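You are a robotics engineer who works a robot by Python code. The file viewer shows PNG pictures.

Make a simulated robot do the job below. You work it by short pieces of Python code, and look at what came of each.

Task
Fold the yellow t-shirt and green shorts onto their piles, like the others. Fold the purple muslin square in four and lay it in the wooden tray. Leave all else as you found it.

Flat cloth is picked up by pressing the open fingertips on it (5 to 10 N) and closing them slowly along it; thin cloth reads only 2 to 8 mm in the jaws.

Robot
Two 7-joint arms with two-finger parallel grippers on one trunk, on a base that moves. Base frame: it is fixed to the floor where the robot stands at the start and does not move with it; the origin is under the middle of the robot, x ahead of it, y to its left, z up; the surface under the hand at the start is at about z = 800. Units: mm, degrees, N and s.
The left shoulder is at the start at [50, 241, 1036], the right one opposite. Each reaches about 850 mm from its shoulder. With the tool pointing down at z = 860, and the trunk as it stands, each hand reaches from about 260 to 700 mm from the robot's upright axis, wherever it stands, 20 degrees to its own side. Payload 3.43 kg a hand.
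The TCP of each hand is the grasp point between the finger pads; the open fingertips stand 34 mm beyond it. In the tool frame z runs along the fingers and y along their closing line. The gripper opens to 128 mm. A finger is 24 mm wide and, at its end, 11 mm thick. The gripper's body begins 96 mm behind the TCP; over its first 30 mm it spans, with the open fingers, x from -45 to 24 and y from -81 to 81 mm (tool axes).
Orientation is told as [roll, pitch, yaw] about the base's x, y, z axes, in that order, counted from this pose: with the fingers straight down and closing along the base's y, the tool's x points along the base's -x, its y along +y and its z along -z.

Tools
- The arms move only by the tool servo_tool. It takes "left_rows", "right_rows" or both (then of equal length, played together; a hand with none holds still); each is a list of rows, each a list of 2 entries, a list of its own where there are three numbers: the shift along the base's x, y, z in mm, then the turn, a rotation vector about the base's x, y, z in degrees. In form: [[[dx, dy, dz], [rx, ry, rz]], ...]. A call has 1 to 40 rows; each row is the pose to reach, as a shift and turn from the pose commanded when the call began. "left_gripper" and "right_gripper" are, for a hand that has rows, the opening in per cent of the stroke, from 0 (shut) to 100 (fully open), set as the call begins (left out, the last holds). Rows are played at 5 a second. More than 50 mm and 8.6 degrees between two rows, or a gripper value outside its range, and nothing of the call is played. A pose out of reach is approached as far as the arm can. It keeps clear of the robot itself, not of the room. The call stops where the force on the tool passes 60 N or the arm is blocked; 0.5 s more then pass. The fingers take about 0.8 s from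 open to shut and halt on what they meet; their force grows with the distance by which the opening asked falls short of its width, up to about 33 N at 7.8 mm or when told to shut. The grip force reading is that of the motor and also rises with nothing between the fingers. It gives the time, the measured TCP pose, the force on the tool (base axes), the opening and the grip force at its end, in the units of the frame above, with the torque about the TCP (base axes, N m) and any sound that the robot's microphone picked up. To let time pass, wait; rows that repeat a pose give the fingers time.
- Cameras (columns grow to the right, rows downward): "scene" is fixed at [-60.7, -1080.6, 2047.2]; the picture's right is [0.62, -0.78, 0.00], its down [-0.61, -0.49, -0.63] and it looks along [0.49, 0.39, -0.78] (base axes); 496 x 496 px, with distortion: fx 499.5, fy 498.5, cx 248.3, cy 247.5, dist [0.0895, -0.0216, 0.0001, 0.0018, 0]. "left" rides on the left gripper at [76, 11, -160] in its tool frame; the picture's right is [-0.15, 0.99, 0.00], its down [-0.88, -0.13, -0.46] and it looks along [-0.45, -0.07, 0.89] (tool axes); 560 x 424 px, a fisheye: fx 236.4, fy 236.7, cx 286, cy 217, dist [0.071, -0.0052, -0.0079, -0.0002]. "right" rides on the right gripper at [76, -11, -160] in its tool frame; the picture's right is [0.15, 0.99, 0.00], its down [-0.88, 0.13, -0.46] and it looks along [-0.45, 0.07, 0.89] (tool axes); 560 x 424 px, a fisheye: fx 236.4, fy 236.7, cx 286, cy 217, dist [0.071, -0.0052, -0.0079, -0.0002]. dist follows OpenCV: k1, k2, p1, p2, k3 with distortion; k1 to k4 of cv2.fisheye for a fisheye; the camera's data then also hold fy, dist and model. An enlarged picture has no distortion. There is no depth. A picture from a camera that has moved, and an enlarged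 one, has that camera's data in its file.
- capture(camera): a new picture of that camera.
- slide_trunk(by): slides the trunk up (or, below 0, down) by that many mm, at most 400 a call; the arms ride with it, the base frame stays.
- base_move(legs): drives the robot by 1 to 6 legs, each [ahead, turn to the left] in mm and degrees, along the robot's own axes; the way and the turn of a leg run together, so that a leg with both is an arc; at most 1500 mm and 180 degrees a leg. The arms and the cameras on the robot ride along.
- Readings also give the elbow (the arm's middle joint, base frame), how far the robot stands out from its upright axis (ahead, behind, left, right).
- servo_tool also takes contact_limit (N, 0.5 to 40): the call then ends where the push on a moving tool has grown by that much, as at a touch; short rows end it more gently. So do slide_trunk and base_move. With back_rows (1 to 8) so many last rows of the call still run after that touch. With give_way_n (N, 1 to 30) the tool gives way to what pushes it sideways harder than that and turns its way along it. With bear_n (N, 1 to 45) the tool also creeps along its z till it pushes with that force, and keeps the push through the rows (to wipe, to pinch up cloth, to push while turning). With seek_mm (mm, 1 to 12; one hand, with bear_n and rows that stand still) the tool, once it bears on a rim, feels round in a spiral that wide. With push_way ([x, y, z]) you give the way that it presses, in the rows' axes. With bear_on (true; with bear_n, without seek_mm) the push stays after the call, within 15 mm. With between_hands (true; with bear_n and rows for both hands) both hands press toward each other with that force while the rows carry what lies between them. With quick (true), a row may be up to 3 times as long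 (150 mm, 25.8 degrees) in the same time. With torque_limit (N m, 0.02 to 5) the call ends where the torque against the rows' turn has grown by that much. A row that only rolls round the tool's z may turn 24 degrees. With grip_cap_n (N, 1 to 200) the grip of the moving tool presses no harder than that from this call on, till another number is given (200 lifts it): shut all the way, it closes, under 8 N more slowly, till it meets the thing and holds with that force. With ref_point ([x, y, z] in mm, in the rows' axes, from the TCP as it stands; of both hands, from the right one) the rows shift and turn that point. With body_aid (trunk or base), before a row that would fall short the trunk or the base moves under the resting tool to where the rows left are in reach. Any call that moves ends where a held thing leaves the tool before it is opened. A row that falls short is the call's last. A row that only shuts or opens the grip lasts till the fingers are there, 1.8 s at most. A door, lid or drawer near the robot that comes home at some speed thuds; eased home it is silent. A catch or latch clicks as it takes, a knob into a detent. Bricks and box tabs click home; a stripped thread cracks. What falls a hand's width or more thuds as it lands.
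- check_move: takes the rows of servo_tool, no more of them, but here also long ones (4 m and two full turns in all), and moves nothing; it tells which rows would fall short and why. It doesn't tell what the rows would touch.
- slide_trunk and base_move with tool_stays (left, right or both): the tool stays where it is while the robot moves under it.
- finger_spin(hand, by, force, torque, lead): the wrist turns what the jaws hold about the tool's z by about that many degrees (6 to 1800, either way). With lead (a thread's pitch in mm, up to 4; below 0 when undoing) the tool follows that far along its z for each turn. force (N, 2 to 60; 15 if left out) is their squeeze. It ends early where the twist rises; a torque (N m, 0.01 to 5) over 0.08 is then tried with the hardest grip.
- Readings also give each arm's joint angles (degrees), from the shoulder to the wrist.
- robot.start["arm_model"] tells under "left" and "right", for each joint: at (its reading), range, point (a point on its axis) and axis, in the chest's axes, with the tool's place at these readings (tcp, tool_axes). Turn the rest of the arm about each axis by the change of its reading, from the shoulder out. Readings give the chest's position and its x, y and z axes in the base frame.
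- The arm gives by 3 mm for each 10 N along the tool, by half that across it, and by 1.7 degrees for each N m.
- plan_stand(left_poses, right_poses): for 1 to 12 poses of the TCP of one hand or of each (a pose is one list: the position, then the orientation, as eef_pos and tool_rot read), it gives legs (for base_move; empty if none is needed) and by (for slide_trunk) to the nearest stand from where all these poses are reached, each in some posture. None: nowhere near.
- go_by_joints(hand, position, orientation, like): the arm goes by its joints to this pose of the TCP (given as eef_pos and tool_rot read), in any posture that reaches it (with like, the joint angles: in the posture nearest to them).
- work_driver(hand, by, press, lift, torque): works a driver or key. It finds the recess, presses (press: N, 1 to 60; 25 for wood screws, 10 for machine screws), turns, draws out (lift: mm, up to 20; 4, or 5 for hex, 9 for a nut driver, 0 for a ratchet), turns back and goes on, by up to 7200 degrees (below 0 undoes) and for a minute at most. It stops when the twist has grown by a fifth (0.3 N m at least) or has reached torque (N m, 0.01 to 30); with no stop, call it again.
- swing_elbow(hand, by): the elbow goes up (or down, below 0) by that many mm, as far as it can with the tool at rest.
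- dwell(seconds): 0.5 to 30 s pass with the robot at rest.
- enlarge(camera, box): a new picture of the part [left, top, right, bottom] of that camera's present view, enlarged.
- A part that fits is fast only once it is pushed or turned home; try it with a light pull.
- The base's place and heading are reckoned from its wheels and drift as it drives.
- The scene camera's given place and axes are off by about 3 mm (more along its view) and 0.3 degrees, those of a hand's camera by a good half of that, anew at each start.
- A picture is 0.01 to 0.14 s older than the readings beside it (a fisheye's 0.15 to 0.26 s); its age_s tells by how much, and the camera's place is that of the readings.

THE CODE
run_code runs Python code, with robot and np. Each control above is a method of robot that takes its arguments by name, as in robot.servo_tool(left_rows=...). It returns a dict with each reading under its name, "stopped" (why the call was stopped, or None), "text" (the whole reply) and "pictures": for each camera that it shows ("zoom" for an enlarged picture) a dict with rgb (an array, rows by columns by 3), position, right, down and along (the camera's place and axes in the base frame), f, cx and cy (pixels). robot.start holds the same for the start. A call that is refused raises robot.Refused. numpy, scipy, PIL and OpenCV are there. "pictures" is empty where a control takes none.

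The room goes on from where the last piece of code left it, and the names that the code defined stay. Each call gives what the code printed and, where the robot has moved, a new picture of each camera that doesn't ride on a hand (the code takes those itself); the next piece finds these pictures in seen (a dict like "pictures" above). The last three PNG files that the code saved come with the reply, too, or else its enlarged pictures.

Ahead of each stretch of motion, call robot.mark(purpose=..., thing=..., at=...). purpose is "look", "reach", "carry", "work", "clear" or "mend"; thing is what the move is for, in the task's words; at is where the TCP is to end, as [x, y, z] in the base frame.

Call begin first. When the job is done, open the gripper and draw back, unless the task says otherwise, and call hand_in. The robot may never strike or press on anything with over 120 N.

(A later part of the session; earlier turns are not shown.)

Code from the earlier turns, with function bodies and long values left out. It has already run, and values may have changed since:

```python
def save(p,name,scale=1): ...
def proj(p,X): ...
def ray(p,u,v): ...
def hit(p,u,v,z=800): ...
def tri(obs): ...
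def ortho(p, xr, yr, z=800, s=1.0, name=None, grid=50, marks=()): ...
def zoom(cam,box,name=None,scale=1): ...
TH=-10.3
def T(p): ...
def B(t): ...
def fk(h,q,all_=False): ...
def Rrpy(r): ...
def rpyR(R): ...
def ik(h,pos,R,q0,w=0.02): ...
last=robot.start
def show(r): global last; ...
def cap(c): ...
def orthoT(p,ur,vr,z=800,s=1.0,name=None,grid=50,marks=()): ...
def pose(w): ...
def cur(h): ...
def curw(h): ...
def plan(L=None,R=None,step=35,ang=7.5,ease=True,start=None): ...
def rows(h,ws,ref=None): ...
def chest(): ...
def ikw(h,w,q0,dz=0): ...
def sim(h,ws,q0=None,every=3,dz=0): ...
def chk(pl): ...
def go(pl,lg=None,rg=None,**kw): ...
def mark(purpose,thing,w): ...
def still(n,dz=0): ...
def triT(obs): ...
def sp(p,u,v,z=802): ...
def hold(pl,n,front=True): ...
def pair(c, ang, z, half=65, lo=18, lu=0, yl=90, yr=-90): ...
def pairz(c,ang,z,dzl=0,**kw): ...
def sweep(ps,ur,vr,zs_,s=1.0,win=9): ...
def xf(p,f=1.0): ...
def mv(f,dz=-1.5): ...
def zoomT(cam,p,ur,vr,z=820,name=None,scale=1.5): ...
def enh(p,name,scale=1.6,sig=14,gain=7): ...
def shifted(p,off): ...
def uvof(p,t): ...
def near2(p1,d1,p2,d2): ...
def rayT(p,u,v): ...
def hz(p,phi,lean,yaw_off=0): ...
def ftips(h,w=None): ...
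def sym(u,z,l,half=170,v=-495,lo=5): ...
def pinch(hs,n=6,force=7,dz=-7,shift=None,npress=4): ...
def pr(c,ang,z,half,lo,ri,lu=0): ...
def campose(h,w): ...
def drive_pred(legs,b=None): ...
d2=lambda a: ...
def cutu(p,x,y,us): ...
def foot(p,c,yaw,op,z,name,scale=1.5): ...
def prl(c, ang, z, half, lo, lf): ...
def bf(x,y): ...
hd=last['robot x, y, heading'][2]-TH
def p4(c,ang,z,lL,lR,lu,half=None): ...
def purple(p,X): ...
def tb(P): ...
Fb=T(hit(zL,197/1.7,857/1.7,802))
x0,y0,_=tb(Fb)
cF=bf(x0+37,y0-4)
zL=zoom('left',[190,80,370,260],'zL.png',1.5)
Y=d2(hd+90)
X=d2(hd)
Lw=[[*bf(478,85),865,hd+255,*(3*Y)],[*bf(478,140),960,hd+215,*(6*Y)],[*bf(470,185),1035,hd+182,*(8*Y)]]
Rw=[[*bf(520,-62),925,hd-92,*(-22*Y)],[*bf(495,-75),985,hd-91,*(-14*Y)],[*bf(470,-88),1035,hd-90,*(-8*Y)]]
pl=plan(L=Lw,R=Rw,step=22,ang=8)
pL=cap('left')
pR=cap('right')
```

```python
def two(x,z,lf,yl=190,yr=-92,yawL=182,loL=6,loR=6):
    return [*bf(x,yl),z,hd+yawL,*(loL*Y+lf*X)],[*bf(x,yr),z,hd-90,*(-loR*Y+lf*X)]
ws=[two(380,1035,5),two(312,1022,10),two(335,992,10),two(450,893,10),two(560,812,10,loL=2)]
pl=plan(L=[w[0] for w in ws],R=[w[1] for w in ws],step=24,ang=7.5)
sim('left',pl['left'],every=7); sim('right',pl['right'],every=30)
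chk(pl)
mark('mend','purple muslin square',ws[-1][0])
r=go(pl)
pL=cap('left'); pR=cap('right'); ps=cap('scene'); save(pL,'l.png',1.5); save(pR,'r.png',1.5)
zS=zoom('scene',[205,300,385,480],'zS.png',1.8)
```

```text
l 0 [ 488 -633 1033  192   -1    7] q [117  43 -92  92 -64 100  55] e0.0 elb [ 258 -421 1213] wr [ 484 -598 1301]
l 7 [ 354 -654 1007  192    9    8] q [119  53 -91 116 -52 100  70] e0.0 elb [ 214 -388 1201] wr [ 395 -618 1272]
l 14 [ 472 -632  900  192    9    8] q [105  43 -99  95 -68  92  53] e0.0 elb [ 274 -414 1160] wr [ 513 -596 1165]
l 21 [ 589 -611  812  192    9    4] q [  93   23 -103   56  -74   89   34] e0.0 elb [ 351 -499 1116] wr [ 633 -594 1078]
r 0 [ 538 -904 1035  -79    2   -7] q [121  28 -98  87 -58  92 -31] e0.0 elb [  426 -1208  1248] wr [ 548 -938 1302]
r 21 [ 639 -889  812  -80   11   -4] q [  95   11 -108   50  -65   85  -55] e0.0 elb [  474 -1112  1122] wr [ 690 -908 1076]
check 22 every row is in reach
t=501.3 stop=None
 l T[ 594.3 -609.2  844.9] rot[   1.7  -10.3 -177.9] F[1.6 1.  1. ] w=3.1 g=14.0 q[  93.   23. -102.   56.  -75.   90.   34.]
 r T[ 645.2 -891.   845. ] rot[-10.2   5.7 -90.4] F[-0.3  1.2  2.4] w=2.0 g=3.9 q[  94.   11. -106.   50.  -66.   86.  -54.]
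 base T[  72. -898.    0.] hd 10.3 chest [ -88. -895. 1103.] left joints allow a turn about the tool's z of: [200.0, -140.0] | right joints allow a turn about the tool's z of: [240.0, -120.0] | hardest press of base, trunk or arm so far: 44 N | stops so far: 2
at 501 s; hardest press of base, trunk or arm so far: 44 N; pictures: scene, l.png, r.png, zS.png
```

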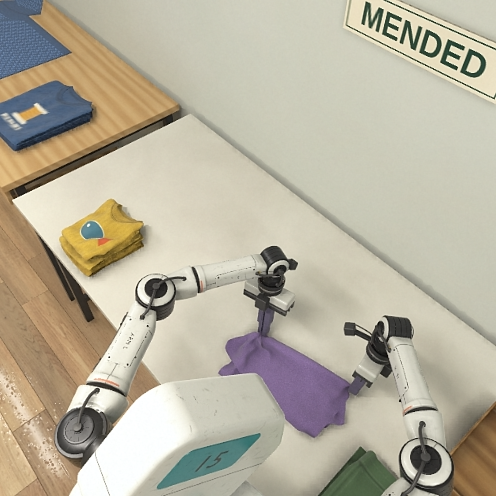

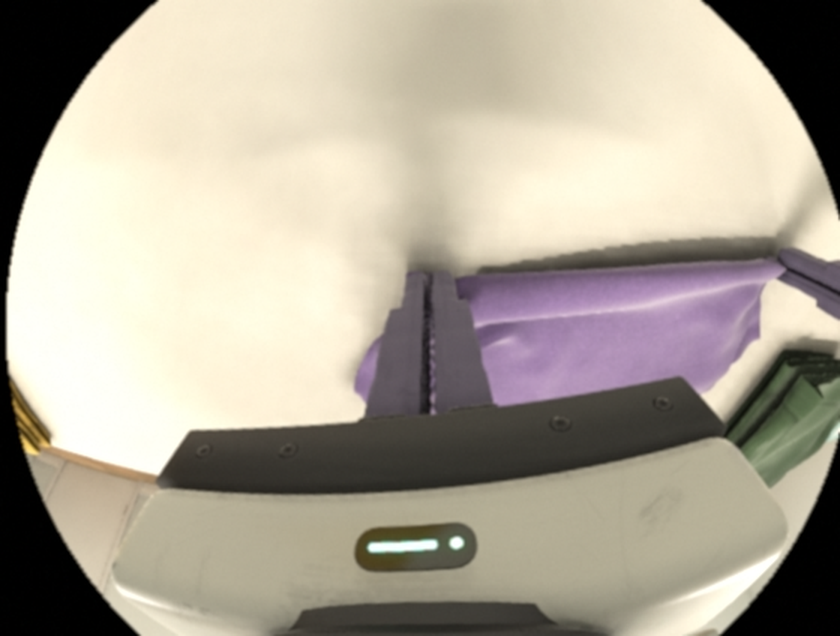

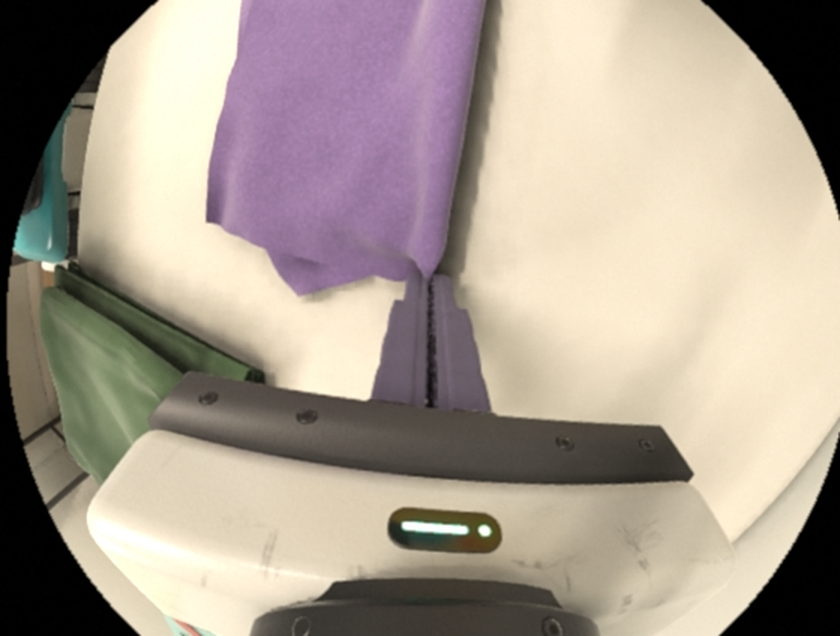

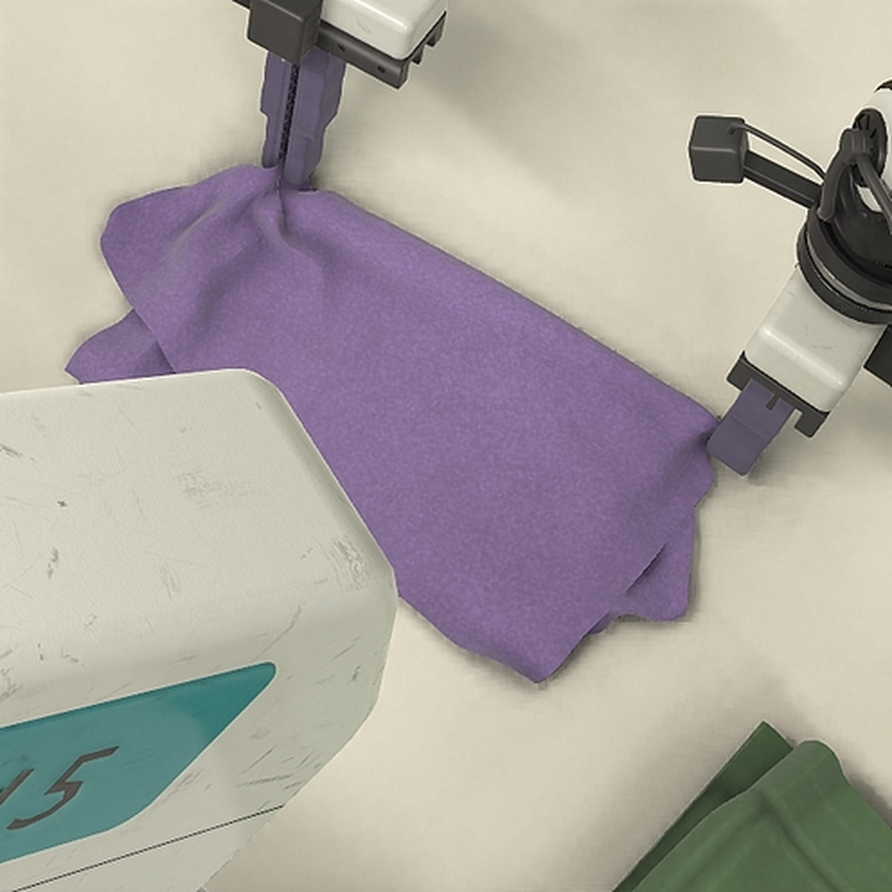

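```python
print(curw('left').round(),curw('right').round(),last['time'])
pL=cap('left'); pR=cap('right')
zS=zoom('scene',[205,300,385,480])
OFFm=np.array([-40.,-33.,0])
orthoT(shifted(zS,OFFm),(380,700),(-980,-500),z=803,s=2.0,name='oS.png',grid=25)
z1=zoom('scene',[210,322,285,392],'z1.png',1.7)
z2=zoom('scene',[300,378,365,448],'z2.png',1.7)
```

```text
[ 589. -611.  811.  193.   10.    4.] [ 639. -889.  812.  -80.   11.   -4.] 501.3
at 501 s; hardest press of base, trunk or arm so far: 44 N; pictures: oS.png, z1.png, z2.png
```

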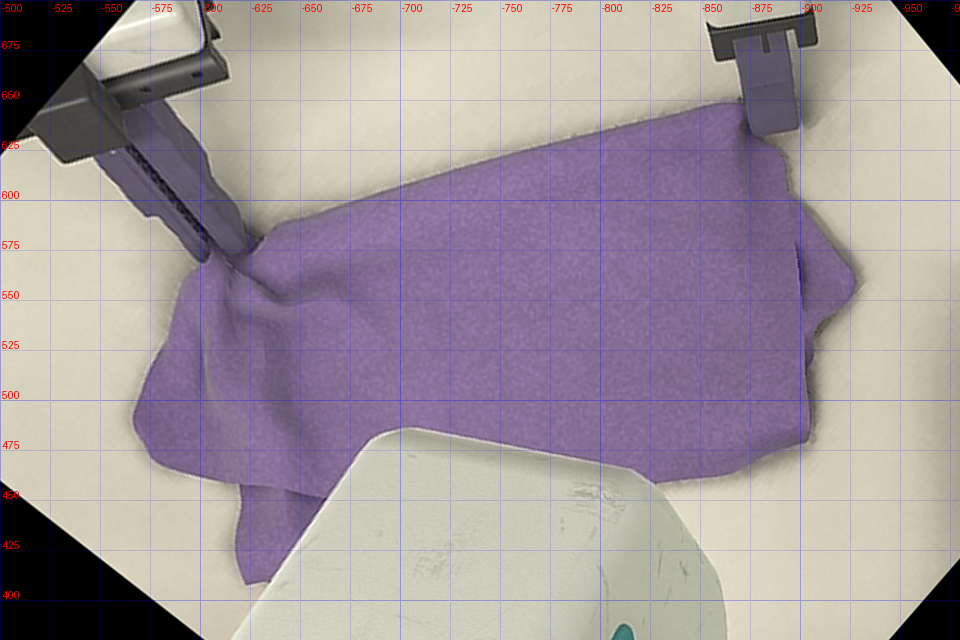

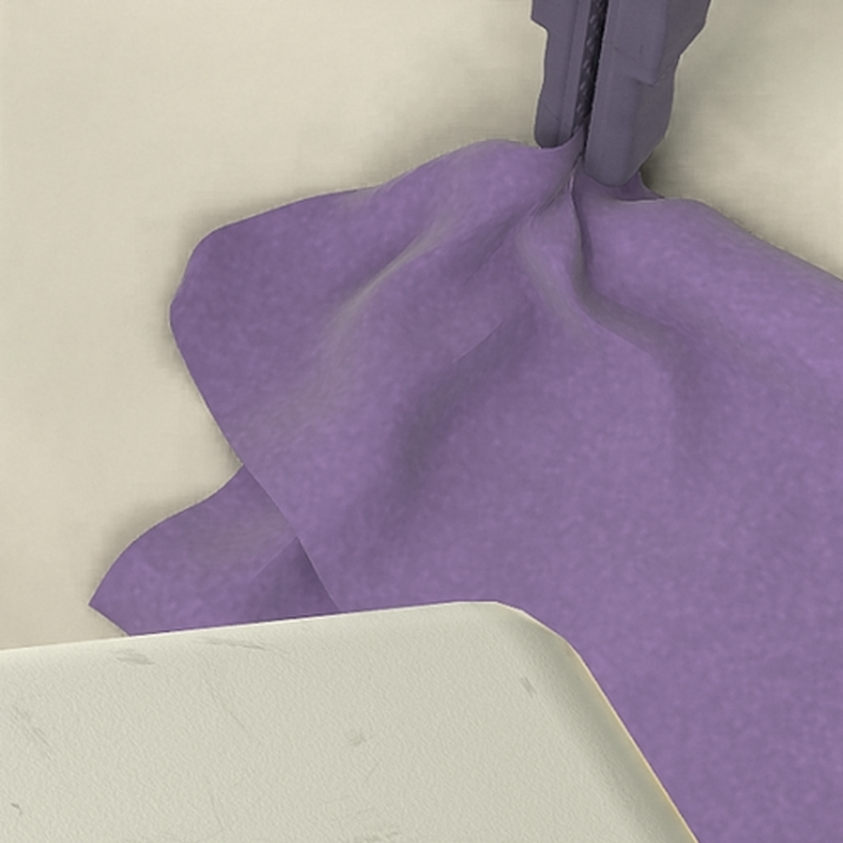

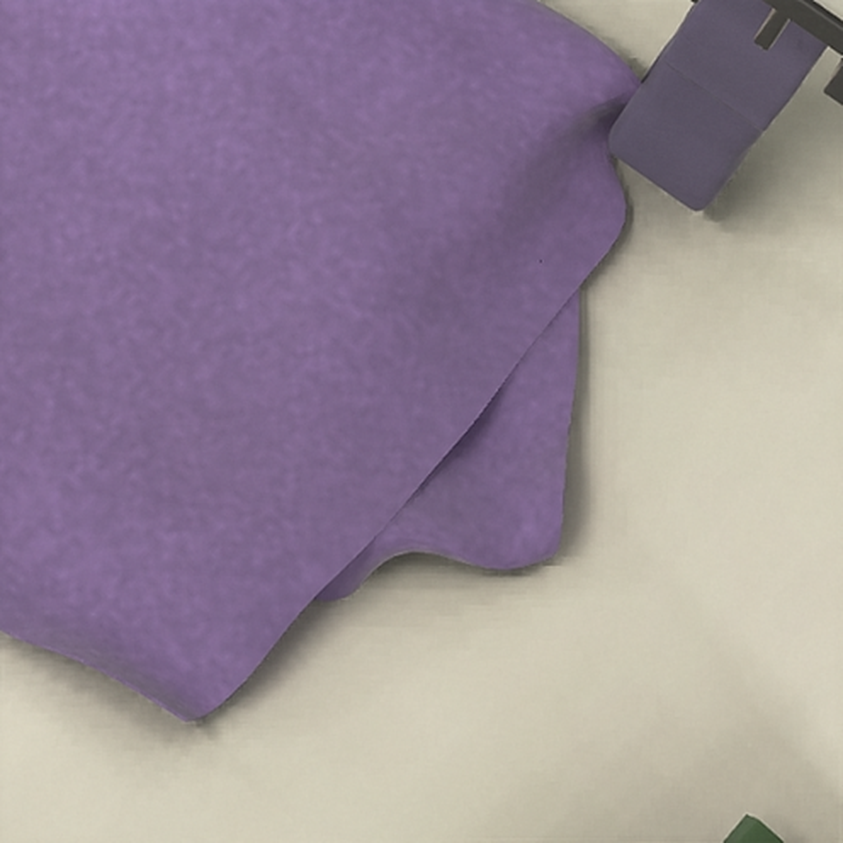

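```python
Lw=[[590,-609,850,190,10,4],[550,-600,885,145,4,5],[492,-592,860,93,0,4]]
Rw=[[645,-890,850,-80,11,-4],[580,-890,885,-82,5,-5],[500,-890,860,-84,0,-5]]
pl=hold(plan(L=Lw,R=Rw,step=28,ang=8.3),3)
chk(pl)
mark('mend','purple muslin square',Lw[-1])
r=go(pl,36,36)
pL=cap('left'); pR=cap('right'); ps=cap('scene')
orthoT(pL,(380,680),(-800,-500),z=803,s=2.6,name='oL.png',grid=25)
orthoT(pR,(380,680),(-1000,-700),z=803,s=2.6,name='oR.png',grid=25)
zS=zoom('scene',[205,300,385,480],'zS.png',1.8)
```

```text
check 18 every row is in reach
t=505.9 stop=None
 l T[ 492.7 -590.3  894.2] rot[ 0.2  4.  82.6] F[1.5 0.5 1. ] w=35.9 g=0.1 q[ 98.  50. -96. 101. -82.  87. -46.]
 r T[ 500.3 -893.3  893.6] rot[  0.7   5.  -94.4] F[-0.1 -0.3  1.4] w=36.3 g=0.0 q[ 110.   28. -109.  106.  -75.   71.  -12.]
 base T[  72. -898.    0.] hd 10.3 chest [ -88. -895. 1104.] left joints allow a turn about the tool's z of: [120.0, -220.0] | right joints allow a turn about the tool's z of: [210.0, -160.0] | hardest press of base, trunk or arm so far: 44 N | stops so far: 2
at 506 s; hardest press of base, trunk or arm so far: 44 N; pictures: scene, oL.png, oR.png, zS.png
```

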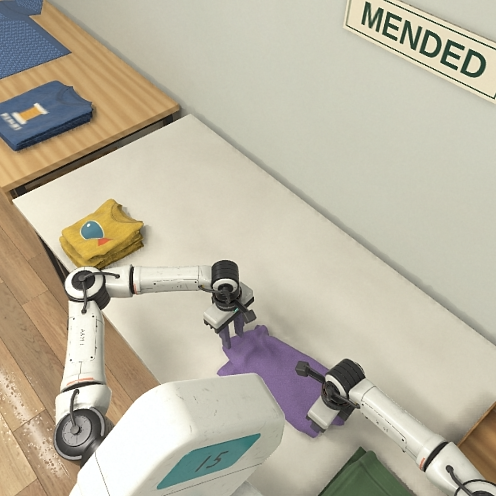

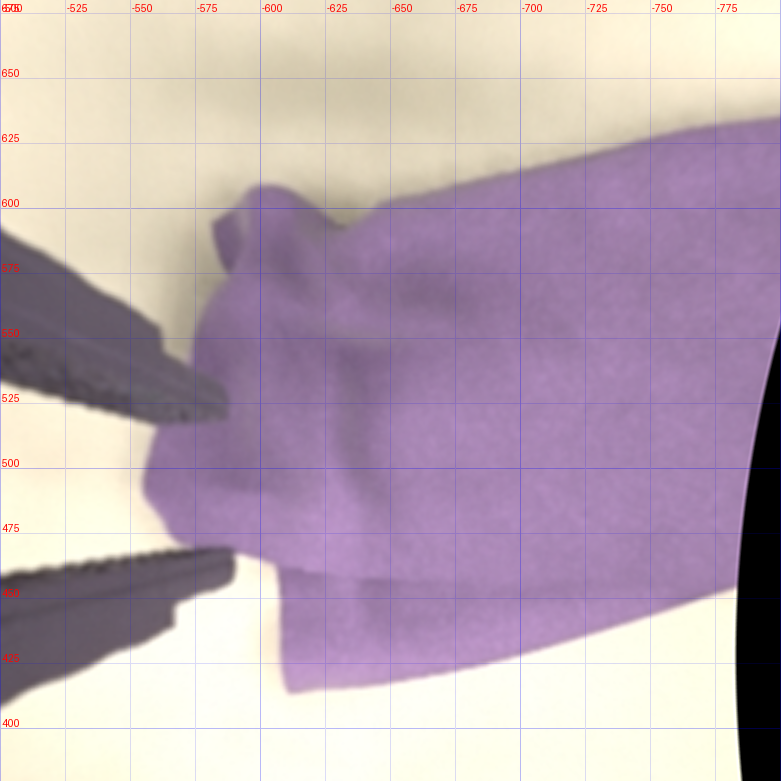

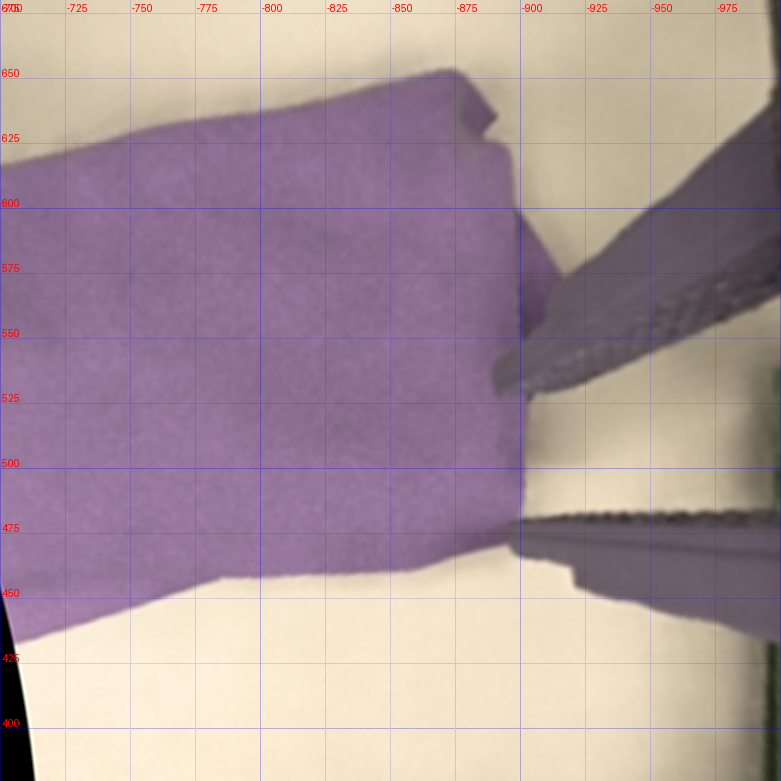

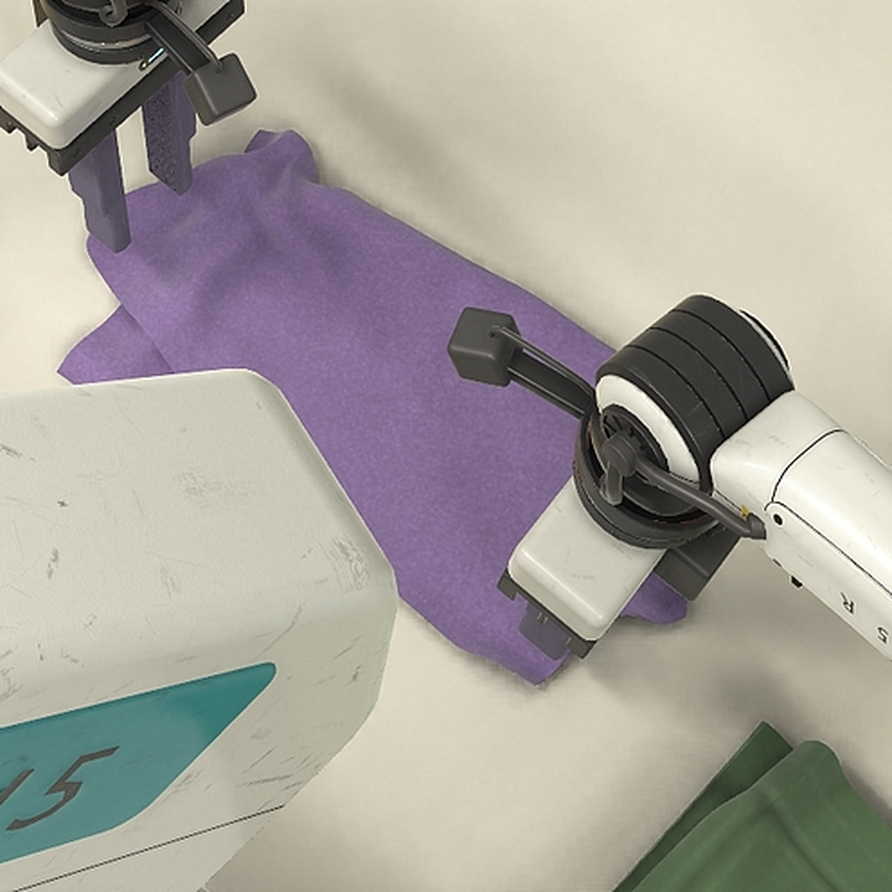

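```python
Lw=[[491,-592,830,82,0,2],[490,-592,812,78,0,2]]
Rw=[[492,-883,830,-83,0,-3],[490,-882,812,-83,0,-3]]
pl=plan(L=Lw,R=Rw,step=16)
mark('mend','purple muslin square',Lw[-1])
r=go(pl,32,32)
r=pinch(['left','right'],n=5,force=6,dz=-9,npress=4)
zL=zoom('left',[200,80,370,250],'zL.png',1.4)
zR=zoom('right',[200,80,370,250],'zR.png',1.4)
```

```text
t=507.3 stop=None
 l T[ 490.3 -589.8  845.5] rot[-0.4  2.3 67.6] F[1.6 0.6 1. ] w=32.0 g=0.1 q[ 93.  49. -98. 101. -88.  82. -60.]
 r T[ 490.  -883.6  846.3] rot[  0.4   3.1 -93.4] F[-0.6  0.8  1.7] w=32.0 g=0.0 q[ 106.   23. -113.  106.  -79.   67.   -9.]
 base T[  72. -898.    0.] hd 10.3 chest [ -88. -895. 1104.] left joints allow a turn about the tool's z of: [110.0, -230.0] | right joints allow a turn about the tool's z of: [200.0, -160.0] | hardest press of base, trunk or arm so far: 44 N | stops so far: 2
t=508.4 stop=None
 l T[ 490.2 -589.6  835.5] rot[-0.4  2.3 67.7] F[1.5 0.9 2.3] w=32.0 g=0.1 q[ 92.  49. -98. 101. -88.  81. -60.]
 r T[ 489.9 -883.6  836.3] rot[  0.4   3.2 -93.4] F[-1.1  0.7  3.7] w=32.0 g=0.1 q[ 105.   23. -114.  106.  -81.   66.   -8.]
 base T[  72. -898.    0.] hd 10.3 chest [ -89. -895. 1105.] left joints allow a turn about the tool's z of: [110.0, -230.0] | right joints allow a turn about the tool's z of: [200.0, -160.0] | hardest press of base, trunk or arm so far: 44 N | stops so far: 2
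t=510.8 stop=None
 l T[ 490.1 -590.3  835.3] rot[-0.5  1.9 67.7] F[1.2 2.1 7.4] w=1.6 g=32.9 q[ 92.  49. -98. 101. -89.  82. -60.]
 r T[ 490.2 -883.1  836.2] rot[  0.7   2.8 -93.3] F[-0.9  1.5  4.7] w=2.0 g=32.7 q[ 105.   23. -114.  106.  -81.   67.   -8.]
 base T[  72. -898.    0.] hd 10.3 chest [ -89. -895. 1105.] left joints allow a turn about the tool's z of: [110.0, -230.0] | right joints allow a turn about the tool's z of: [200.0, -160.0] | hardest press of base, trunk or arm so far: 44 N | stops so far: 2
at 511 s; hardest press of base, trunk or arm so far: 44 N; pictures: scene, zL.png, zR.png
```

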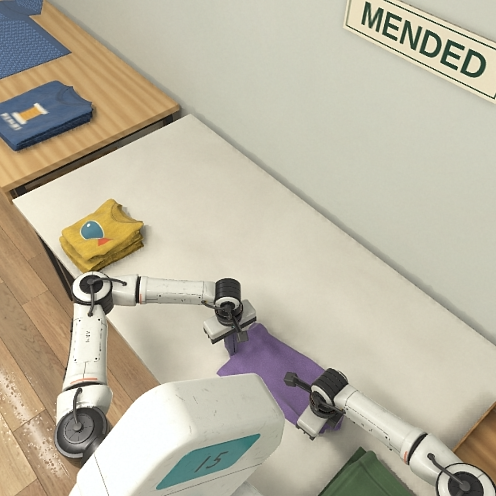

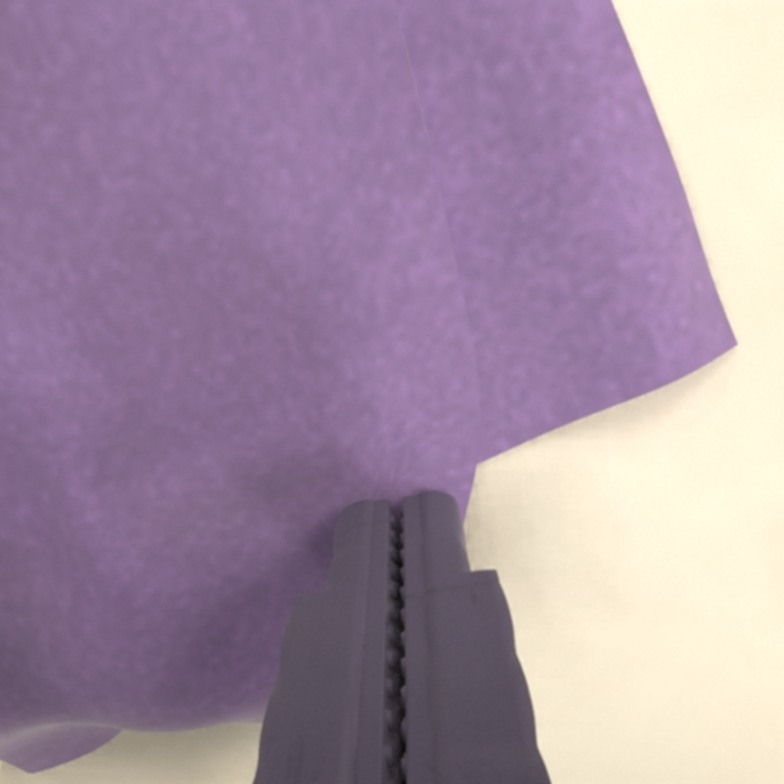

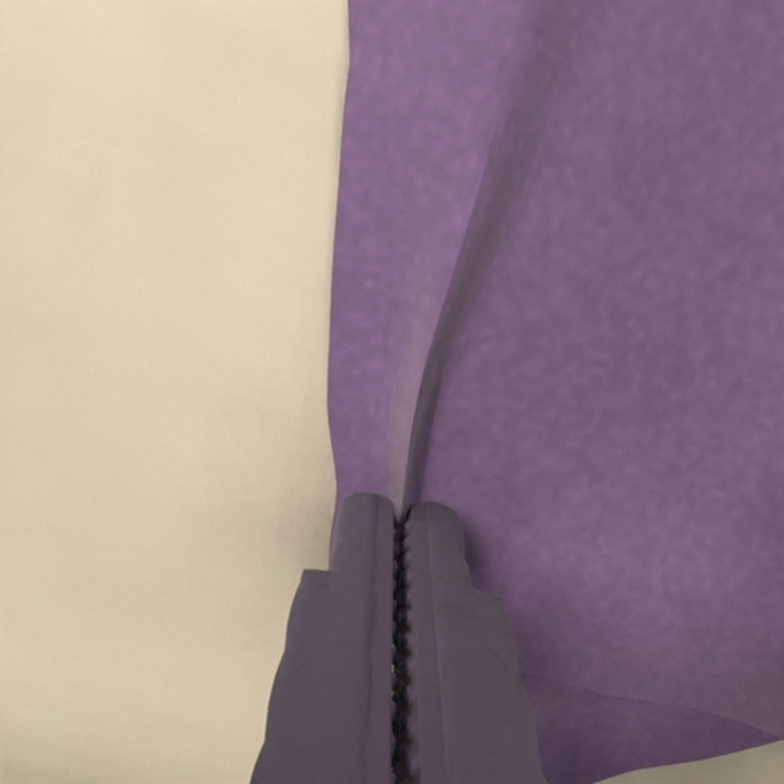

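```python
Lw=[[494,-592,816,78,0,1],[504,-594,816,78,0,0],[505,-594,810,78,0,0]]
mark('mend','purple muslin square',Lw[-1])
r=go(plan(L=Lw[:1],step=15),lg=0,grip_cap_n=200)
r=go(hold(plan(L=Lw[1:],step=5),1),lg=40)
zL=zoom('left',[200,80,370,250],'zL0.png',1.4)
r=pinch(['left'],n=6,force=9,dz=-8,npress=4)
zL=zoom('left',[200,80,370,250],'zL.png',1.4)
```

```text
t=511.7 stop=None
 l T[ 493.7 -591.6  847.1] rot[-0.2  1.2 67.8] F[1.6 0.5 0.1] w=1.6 g=33.2 q[ 93.  48. -98. 101. -88.  84. -59.]
 r T[ 490.3 -883.   836.2] rot[  0.6   2.8 -93.3] F[-1.3  1.1  6. ] w=2.0 g=33.2 q[ 105.   23. -114.  106.  -81.   67.   -8.]
 base T[  72. -898.    0.] hd 10.3 chest [ -89. -895. 1104.] left joints allow a turn about the tool's z of: [110.0, -230.0] | hardest press of base, trunk or arm so far: 44 N | stops so far: 2
t=513.9 stop=None
 l T[ 504.9 -593.2  844.7] rot[ 0.1  0.1 67.3] F[1.4 0.2 1.5] w=39.4 g=0.0 q[ 93.  45. -98.  98. -89.  84. -60.]
 r T[ 490.3 -883.   836.2] rot[  0.6   2.8 -93.3] F[-1.4  1.2  5.9] w=2.0 g=32.4 q[ 105.   23. -114.  106.  -81.   67.   -8.]
 base T[  72. -898.    0.] hd 10.3 chest [ -89. -895. 1104.] left joints allow a turn about the tool's z of: [110.0, -230.0] | hardest press of base, trunk or arm so far: 44 N | stops so far: 2
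t=514.9 stop=None
 l T[ 505.4 -593.6  835.3] rot[ 0.   0.1 67.3] F[-0.3  2.9 10.2] w=39.4 g=0.5 q[ 92.  45. -98.  98. -90.  83. -60.]
 r T[ 490.1 -883.1  836.2] rot[  0.7   2.9 -93.3] F[-0.6  1.4  5.4] w=2.0 g=33.3 q[ 105.   23. -114.  106.  -81.   66.   -8.]
 base T[  72. -898.    0.] hd 10.3 chest [ -89. -895. 1105.] left joints allow a turn about the tool's z of: [110.0, -230.0] | hardest press of base, trunk or arm so far: 44 N | stops so far: 2
t=521.1 stop=None
 l T[ 505.5 -594.   835.3] rot[-0.3  0.  67.6] F[ 1.3 -0.1  9. ] w=2.3 g=9.6 q[ 92.  45. -98.  98. -90.  83. -59.]
 r T[ 490.1 -883.1  836.2] rot[  0.7   2.9 -93.3] F[-0.7  1.6  5.1] w=2.0 g=33.0 q[ 105.   23. -114.  106.  -81.   66.   -8.]
 base T[  72. -898.    0.] hd 10.3 chest [ -89. -895. 1105.] left joints allow a turn about the tool's z of: [110.0, -230.0] | hardest press of base, trunk or arm so far: 44 N | stops so far: 2
at 521 s; hardest press of base, trunk or arm so far: 44 N; pictures: scene, zL0.png, zL.png
```

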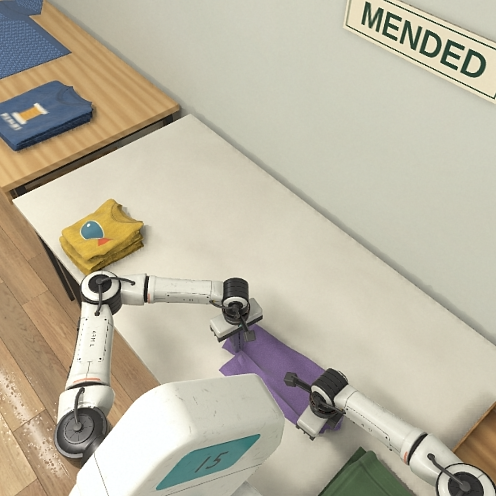

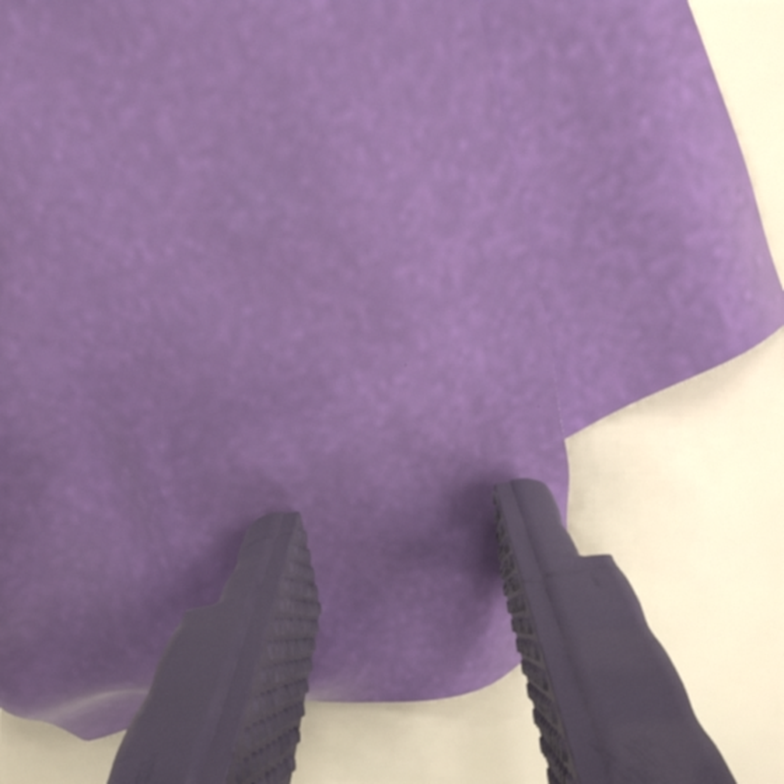

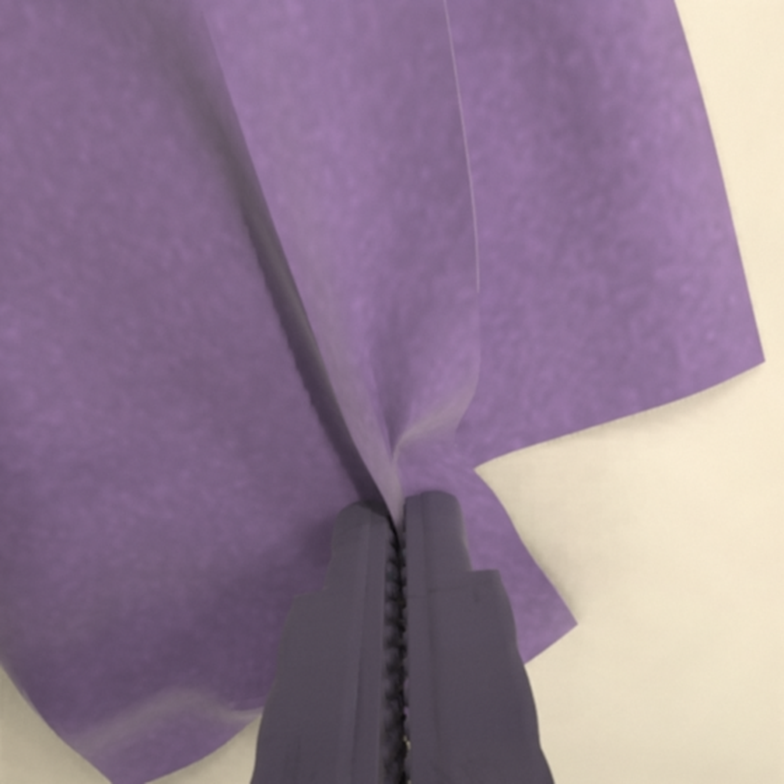

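```python
print(tb(curw('left')[:3]),tb(curw('right')[:3]))
def two(x,z,lf,yl=197,yr=-95,lo=4,dxL=0,dzL=0):
    return [*bf(x+dxL,yl),z+dzL,hd+90,*(lo*Y+lf*X)],[*bf(x,yr),z,hd-90,*(-lo*Y+lf*X)]
w0=([*bf(490,218),880,88,*(3*Y-6*X)],[*bf(440,-68),880,-82,*(-3*Y-6*X)])
ws=[w0,two(540,1010,-24,205,-85,dxL=15),two(660,1125,-42),two(785,1135,-51,dzL=-15),two(760,1103,-49,dzL=-15),two(570,945,-32,dxL=8,dzL=-8),two(385,814,-8,dxL=18)]
pl=plan(L=[w[0] for w in ws],R=[w[1] for w in ws],step=26,ang=7.5)
sim('left',pl['left'],every=7); sim('right',pl['right'],every=7)
print([round(float(np.linalg.norm(a[:3]-b[:3]))) for a,b in zip(pl['left'],pl['right'])])
chk(pl)
```

```text
[481. 222. 801.] [415. -58. 802.]
l 0 [ 506 -594  815   80   -1    1] q [ 93  46 -97  99 -89  83 -57] e0.0 elb [ 268 -404 1114] wr [ 500 -592 1085]
l 7 [ 559 -597  976   99  -19    0] q [107  48 -89 102 -89  87 -37] e0.0 elb [ 250 -400 1170] wr [ 470 -595 1231]
l 14 [ 667 -589 1120  100  -40   -3] q [115  39 -85  86 -99  82 -42] e0.0 elb [ 273 -434 1213] wr [ 494 -603 1327]
l 21 [ 786 -568 1090  100  -49   -5] q [ 107   30  -88   67 -108   64  -49] e0.0 elb [ 318 -469 1186] wr [ 582 -588 1266]
l 28 [ 651 -593  972  100  -37   -3] q [ 103   46  -92  101 -109   72  -31] e0.0 elb [ 264 -407 1156] wr [ 489 -604 1187]
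l 35 [ 507 -619  864  100  -20    1] q [  98   54  -96  120 -102   77  -22] e0.0 elb [ 230 -380 1129] wr [ 416 -617 1118]
l 39 [ 433 -632  814  100   -9    3] q [ 93  56 -99 125 -98  77 -20] e0.0 elb [ 222 -375 1113] wr [ 393 -621 1081]
r 0 [ 494 -883  816  -83   -1   -3] q [ 107   23 -113  106  -80   68   -9] e0.0 elb [  460 -1181  1181] wr [ 489 -897 1086]
r 7 [ 588 -886  976  -80  -18   -7] q [ 121   28 -106  101  -79   75  -19] e0.0 elb [  427 -1208  1247] wr [ 505 -919 1231]
r 14 [ 718 -876 1118  -80  -38  -11] q [ 127   23 -104   81  -88   72  -31] e0.0 elb [  415 -1188  1276] wr [ 551 -924 1325]
r 21 [ 838 -855 1105  -80  -48  -13] q [ 117   14 -106   58  -96   58  -40] e0.0 elb [  444 -1132  1239] wr [ 641 -908 1281]
r 28 [ 698 -881  982  -80  -36  -11] q [ 119   27 -111   96  -99   63  -17] e0.0 elb [  434 -1205  1236] wr [ 542 -927 1197]
r 35 [ 546 -909  868  -80  -18   -7] q [ 115   32 -114  118  -95   65   -4] e0.0 elb [  436 -1228  1212] wr [ 462 -943 1122]
r 39 [ 468 -923  814  -80   -7   -5] q [ 110   32 -116  123  -92   64   -1] e0.0 elb [  444 -1228  1190] wr [ 434 -948 1081]
[288, 290, 290, 290, 290, 290, 290, 290, 290, 290, 291, 291, 291, 292, 292, 292, 292, 292, 292, 292, 292, 292, 292, 292, 292, 292, 292, 292, 292, 292, 292, 292, 292, 292, 292, 292, 292, 292, 293, 293]
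check 40 every row is in reach
at 521 s; hardest press of base, trunk or arm so far: 44 N; pictures: scene
```

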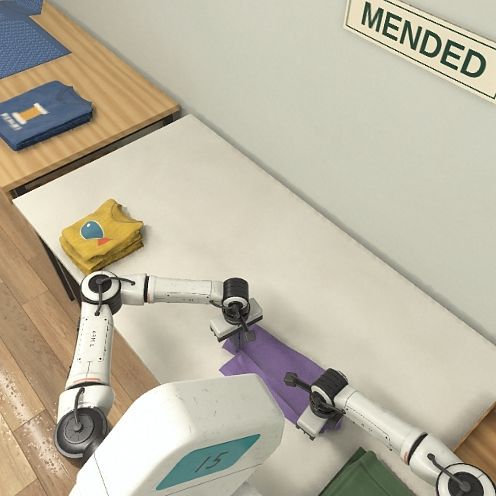

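```python
pl=plan(L=[w[0] for w in ws[:4]],R=[w[1] for w in ws[:4]],step=26,ang=7.5)
mark('mend','purple muslin square',ws[3][0])
r=go(pl,0,0,grip_cap_n=200)
pL=cap('left'); pR=cap('right'); ps=cap('scene'); save(pL,'l.png',1.5); save(pR,'r.png',1.5)
zS=zoom('scene',[280,200,480,400],'zS.png',1.8)
```

```text
t=526.0 stop=None
 l T[ 781.7 -566.4 1137. ] rot[-50.7   3.4  88.2] F[-0.1 -0.3 -0.8] w=2.0 g=9.4 q[ 107.   25.  -85.   57. -108.   64.  -54.]
 r T[ 835.8 -857.9 1153.5] rot[ 50.7   3.3 -88.3] F[-0.7  2.8  0.5] w=2.0 g=33.0 q[ 116.    9. -102.   46.  -95.   59.  -48.]
 base T[  72. -898.    0.] hd 10.3 chest [ -88. -895. 1105.] left joints allow a turn about the tool's z of: [120.0, -230.0] | right joints allow a turn about the tool's z of: [220.0, -120.0] | hardest press of base, trunk or arm so far: 44 N | stops so far: 2
at 527 s; hardest press of base, trunk or arm so far: 44 N; pictures: scene, l.png, r.png, zS.png
```

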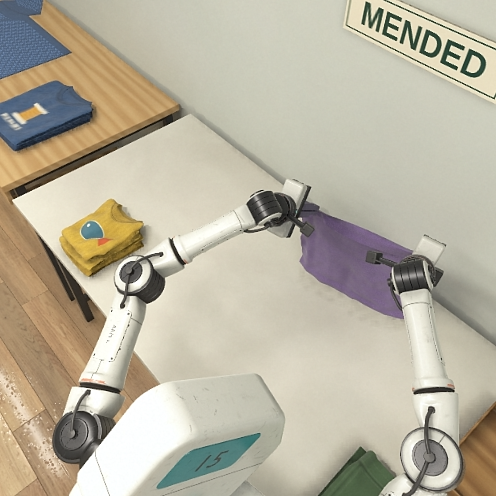

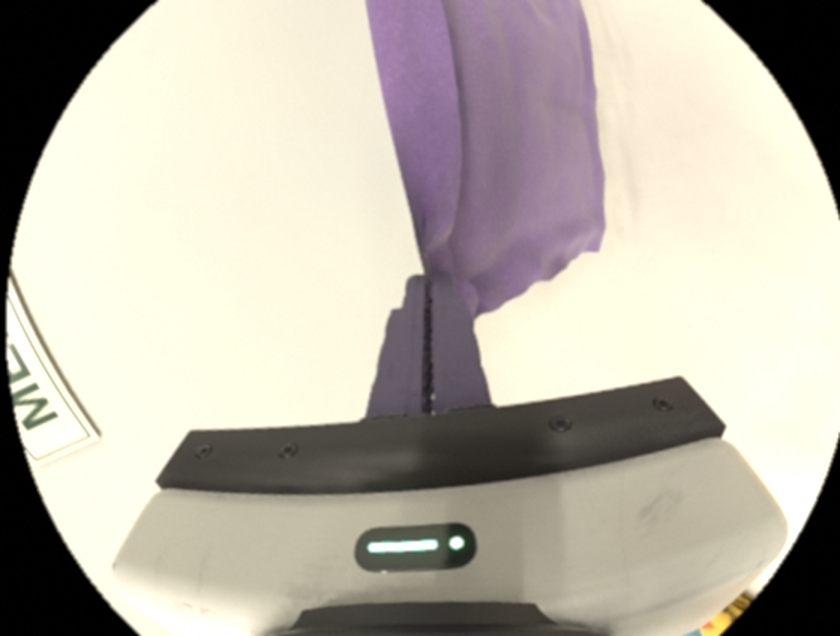

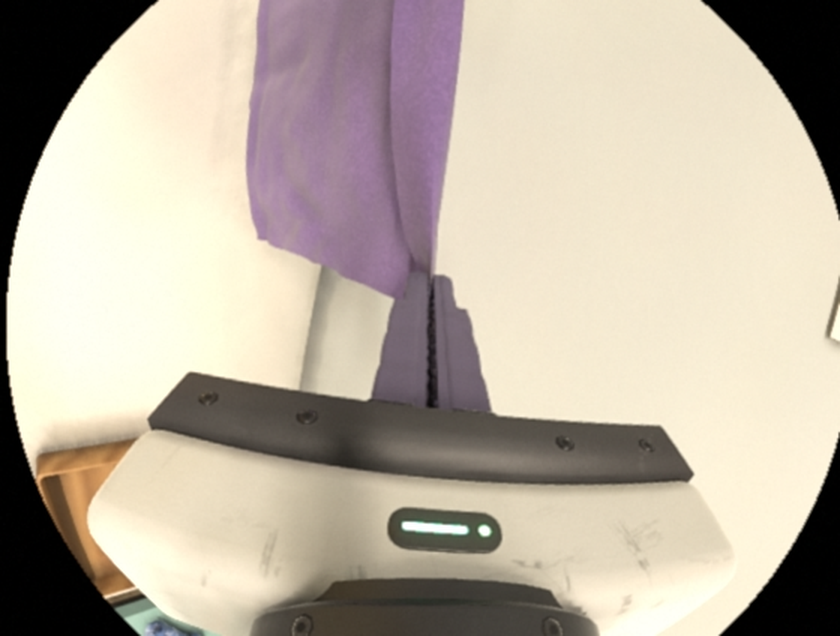

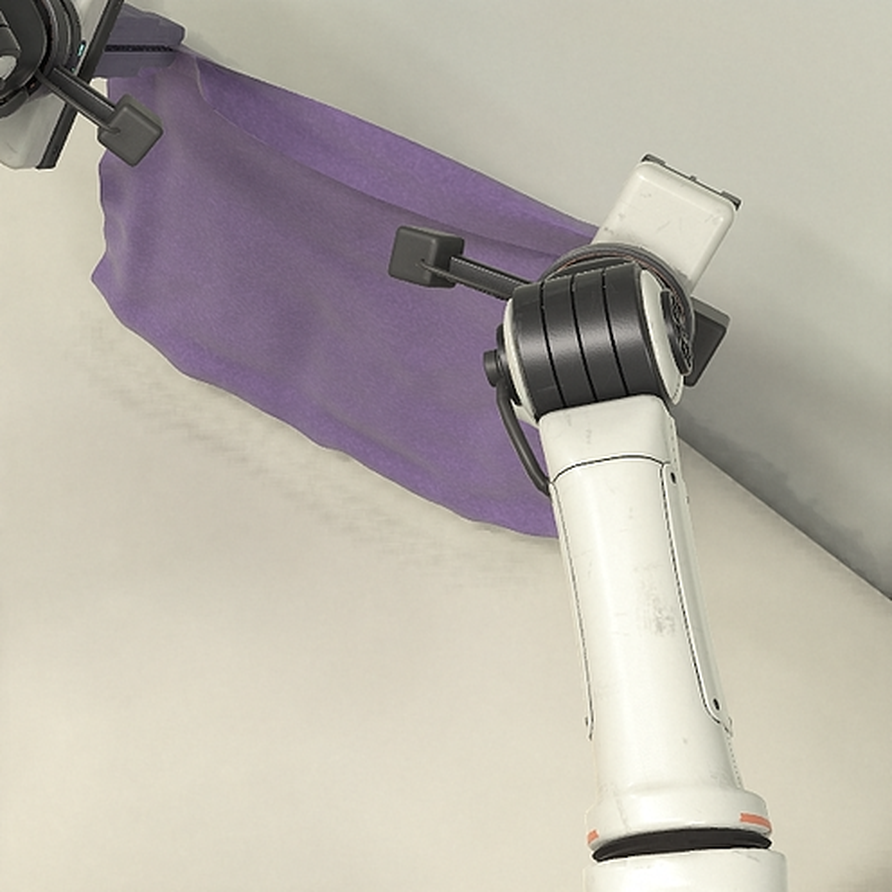

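```python
w5=[two(760,1103,-49,dzL=-15),two(570,950,-30,dxL=8,dzL=-8),two(440,872,-8,dxL=15),two(378,848,8,dxL=18)]
pl=plan(L=[w[0] for w in w5],R=[w[1] for w in w5],step=24,ang=7.5)
chk(pl)
mark('work','purple muslin square',w5[-1][0])
r=go(pl)
pL=cap('left'); pR=cap('right'); ps=cap('scene'); save(pL,'l.png',1.5); save(pR,'r.png',1.5)
zS=zoom('scene',[215,270,415,470],'zS.png',1.8)
```

```text
check 21 every row is in reach
t=533.7 stop=None
 l T[ 430.9 -630.2  881.5] rot[ 7.9  3.9 90.2] F[ 2.3 -1.   0.5] w=2.0 g=8.9 q[ 96.  50. -95. 110. -78.  89. -30.]
 r T[ 465.1 -925.9  882.8] rot[ -8.    4.1 -90.5] F[0.4 1.7 1.7] w=2.0 g=33.1 q[ 108.   32. -109.  109.  -69.   75.  -19.]
 base T[  72. -898.    0.] hd 10.3 chest [ -89. -895. 1102.] left joints allow a turn about the tool's z of: [140.0, -200.0] | right joints allow a turn about the tool's z of: [210.0, -150.0] | hardest press of base, trunk or arm so far: 44 N | stops so far: 2
at 534 s; hardest press of base, trunk or arm so far: 44 N; pictures: scene, l.png, r.png, zS.png
```

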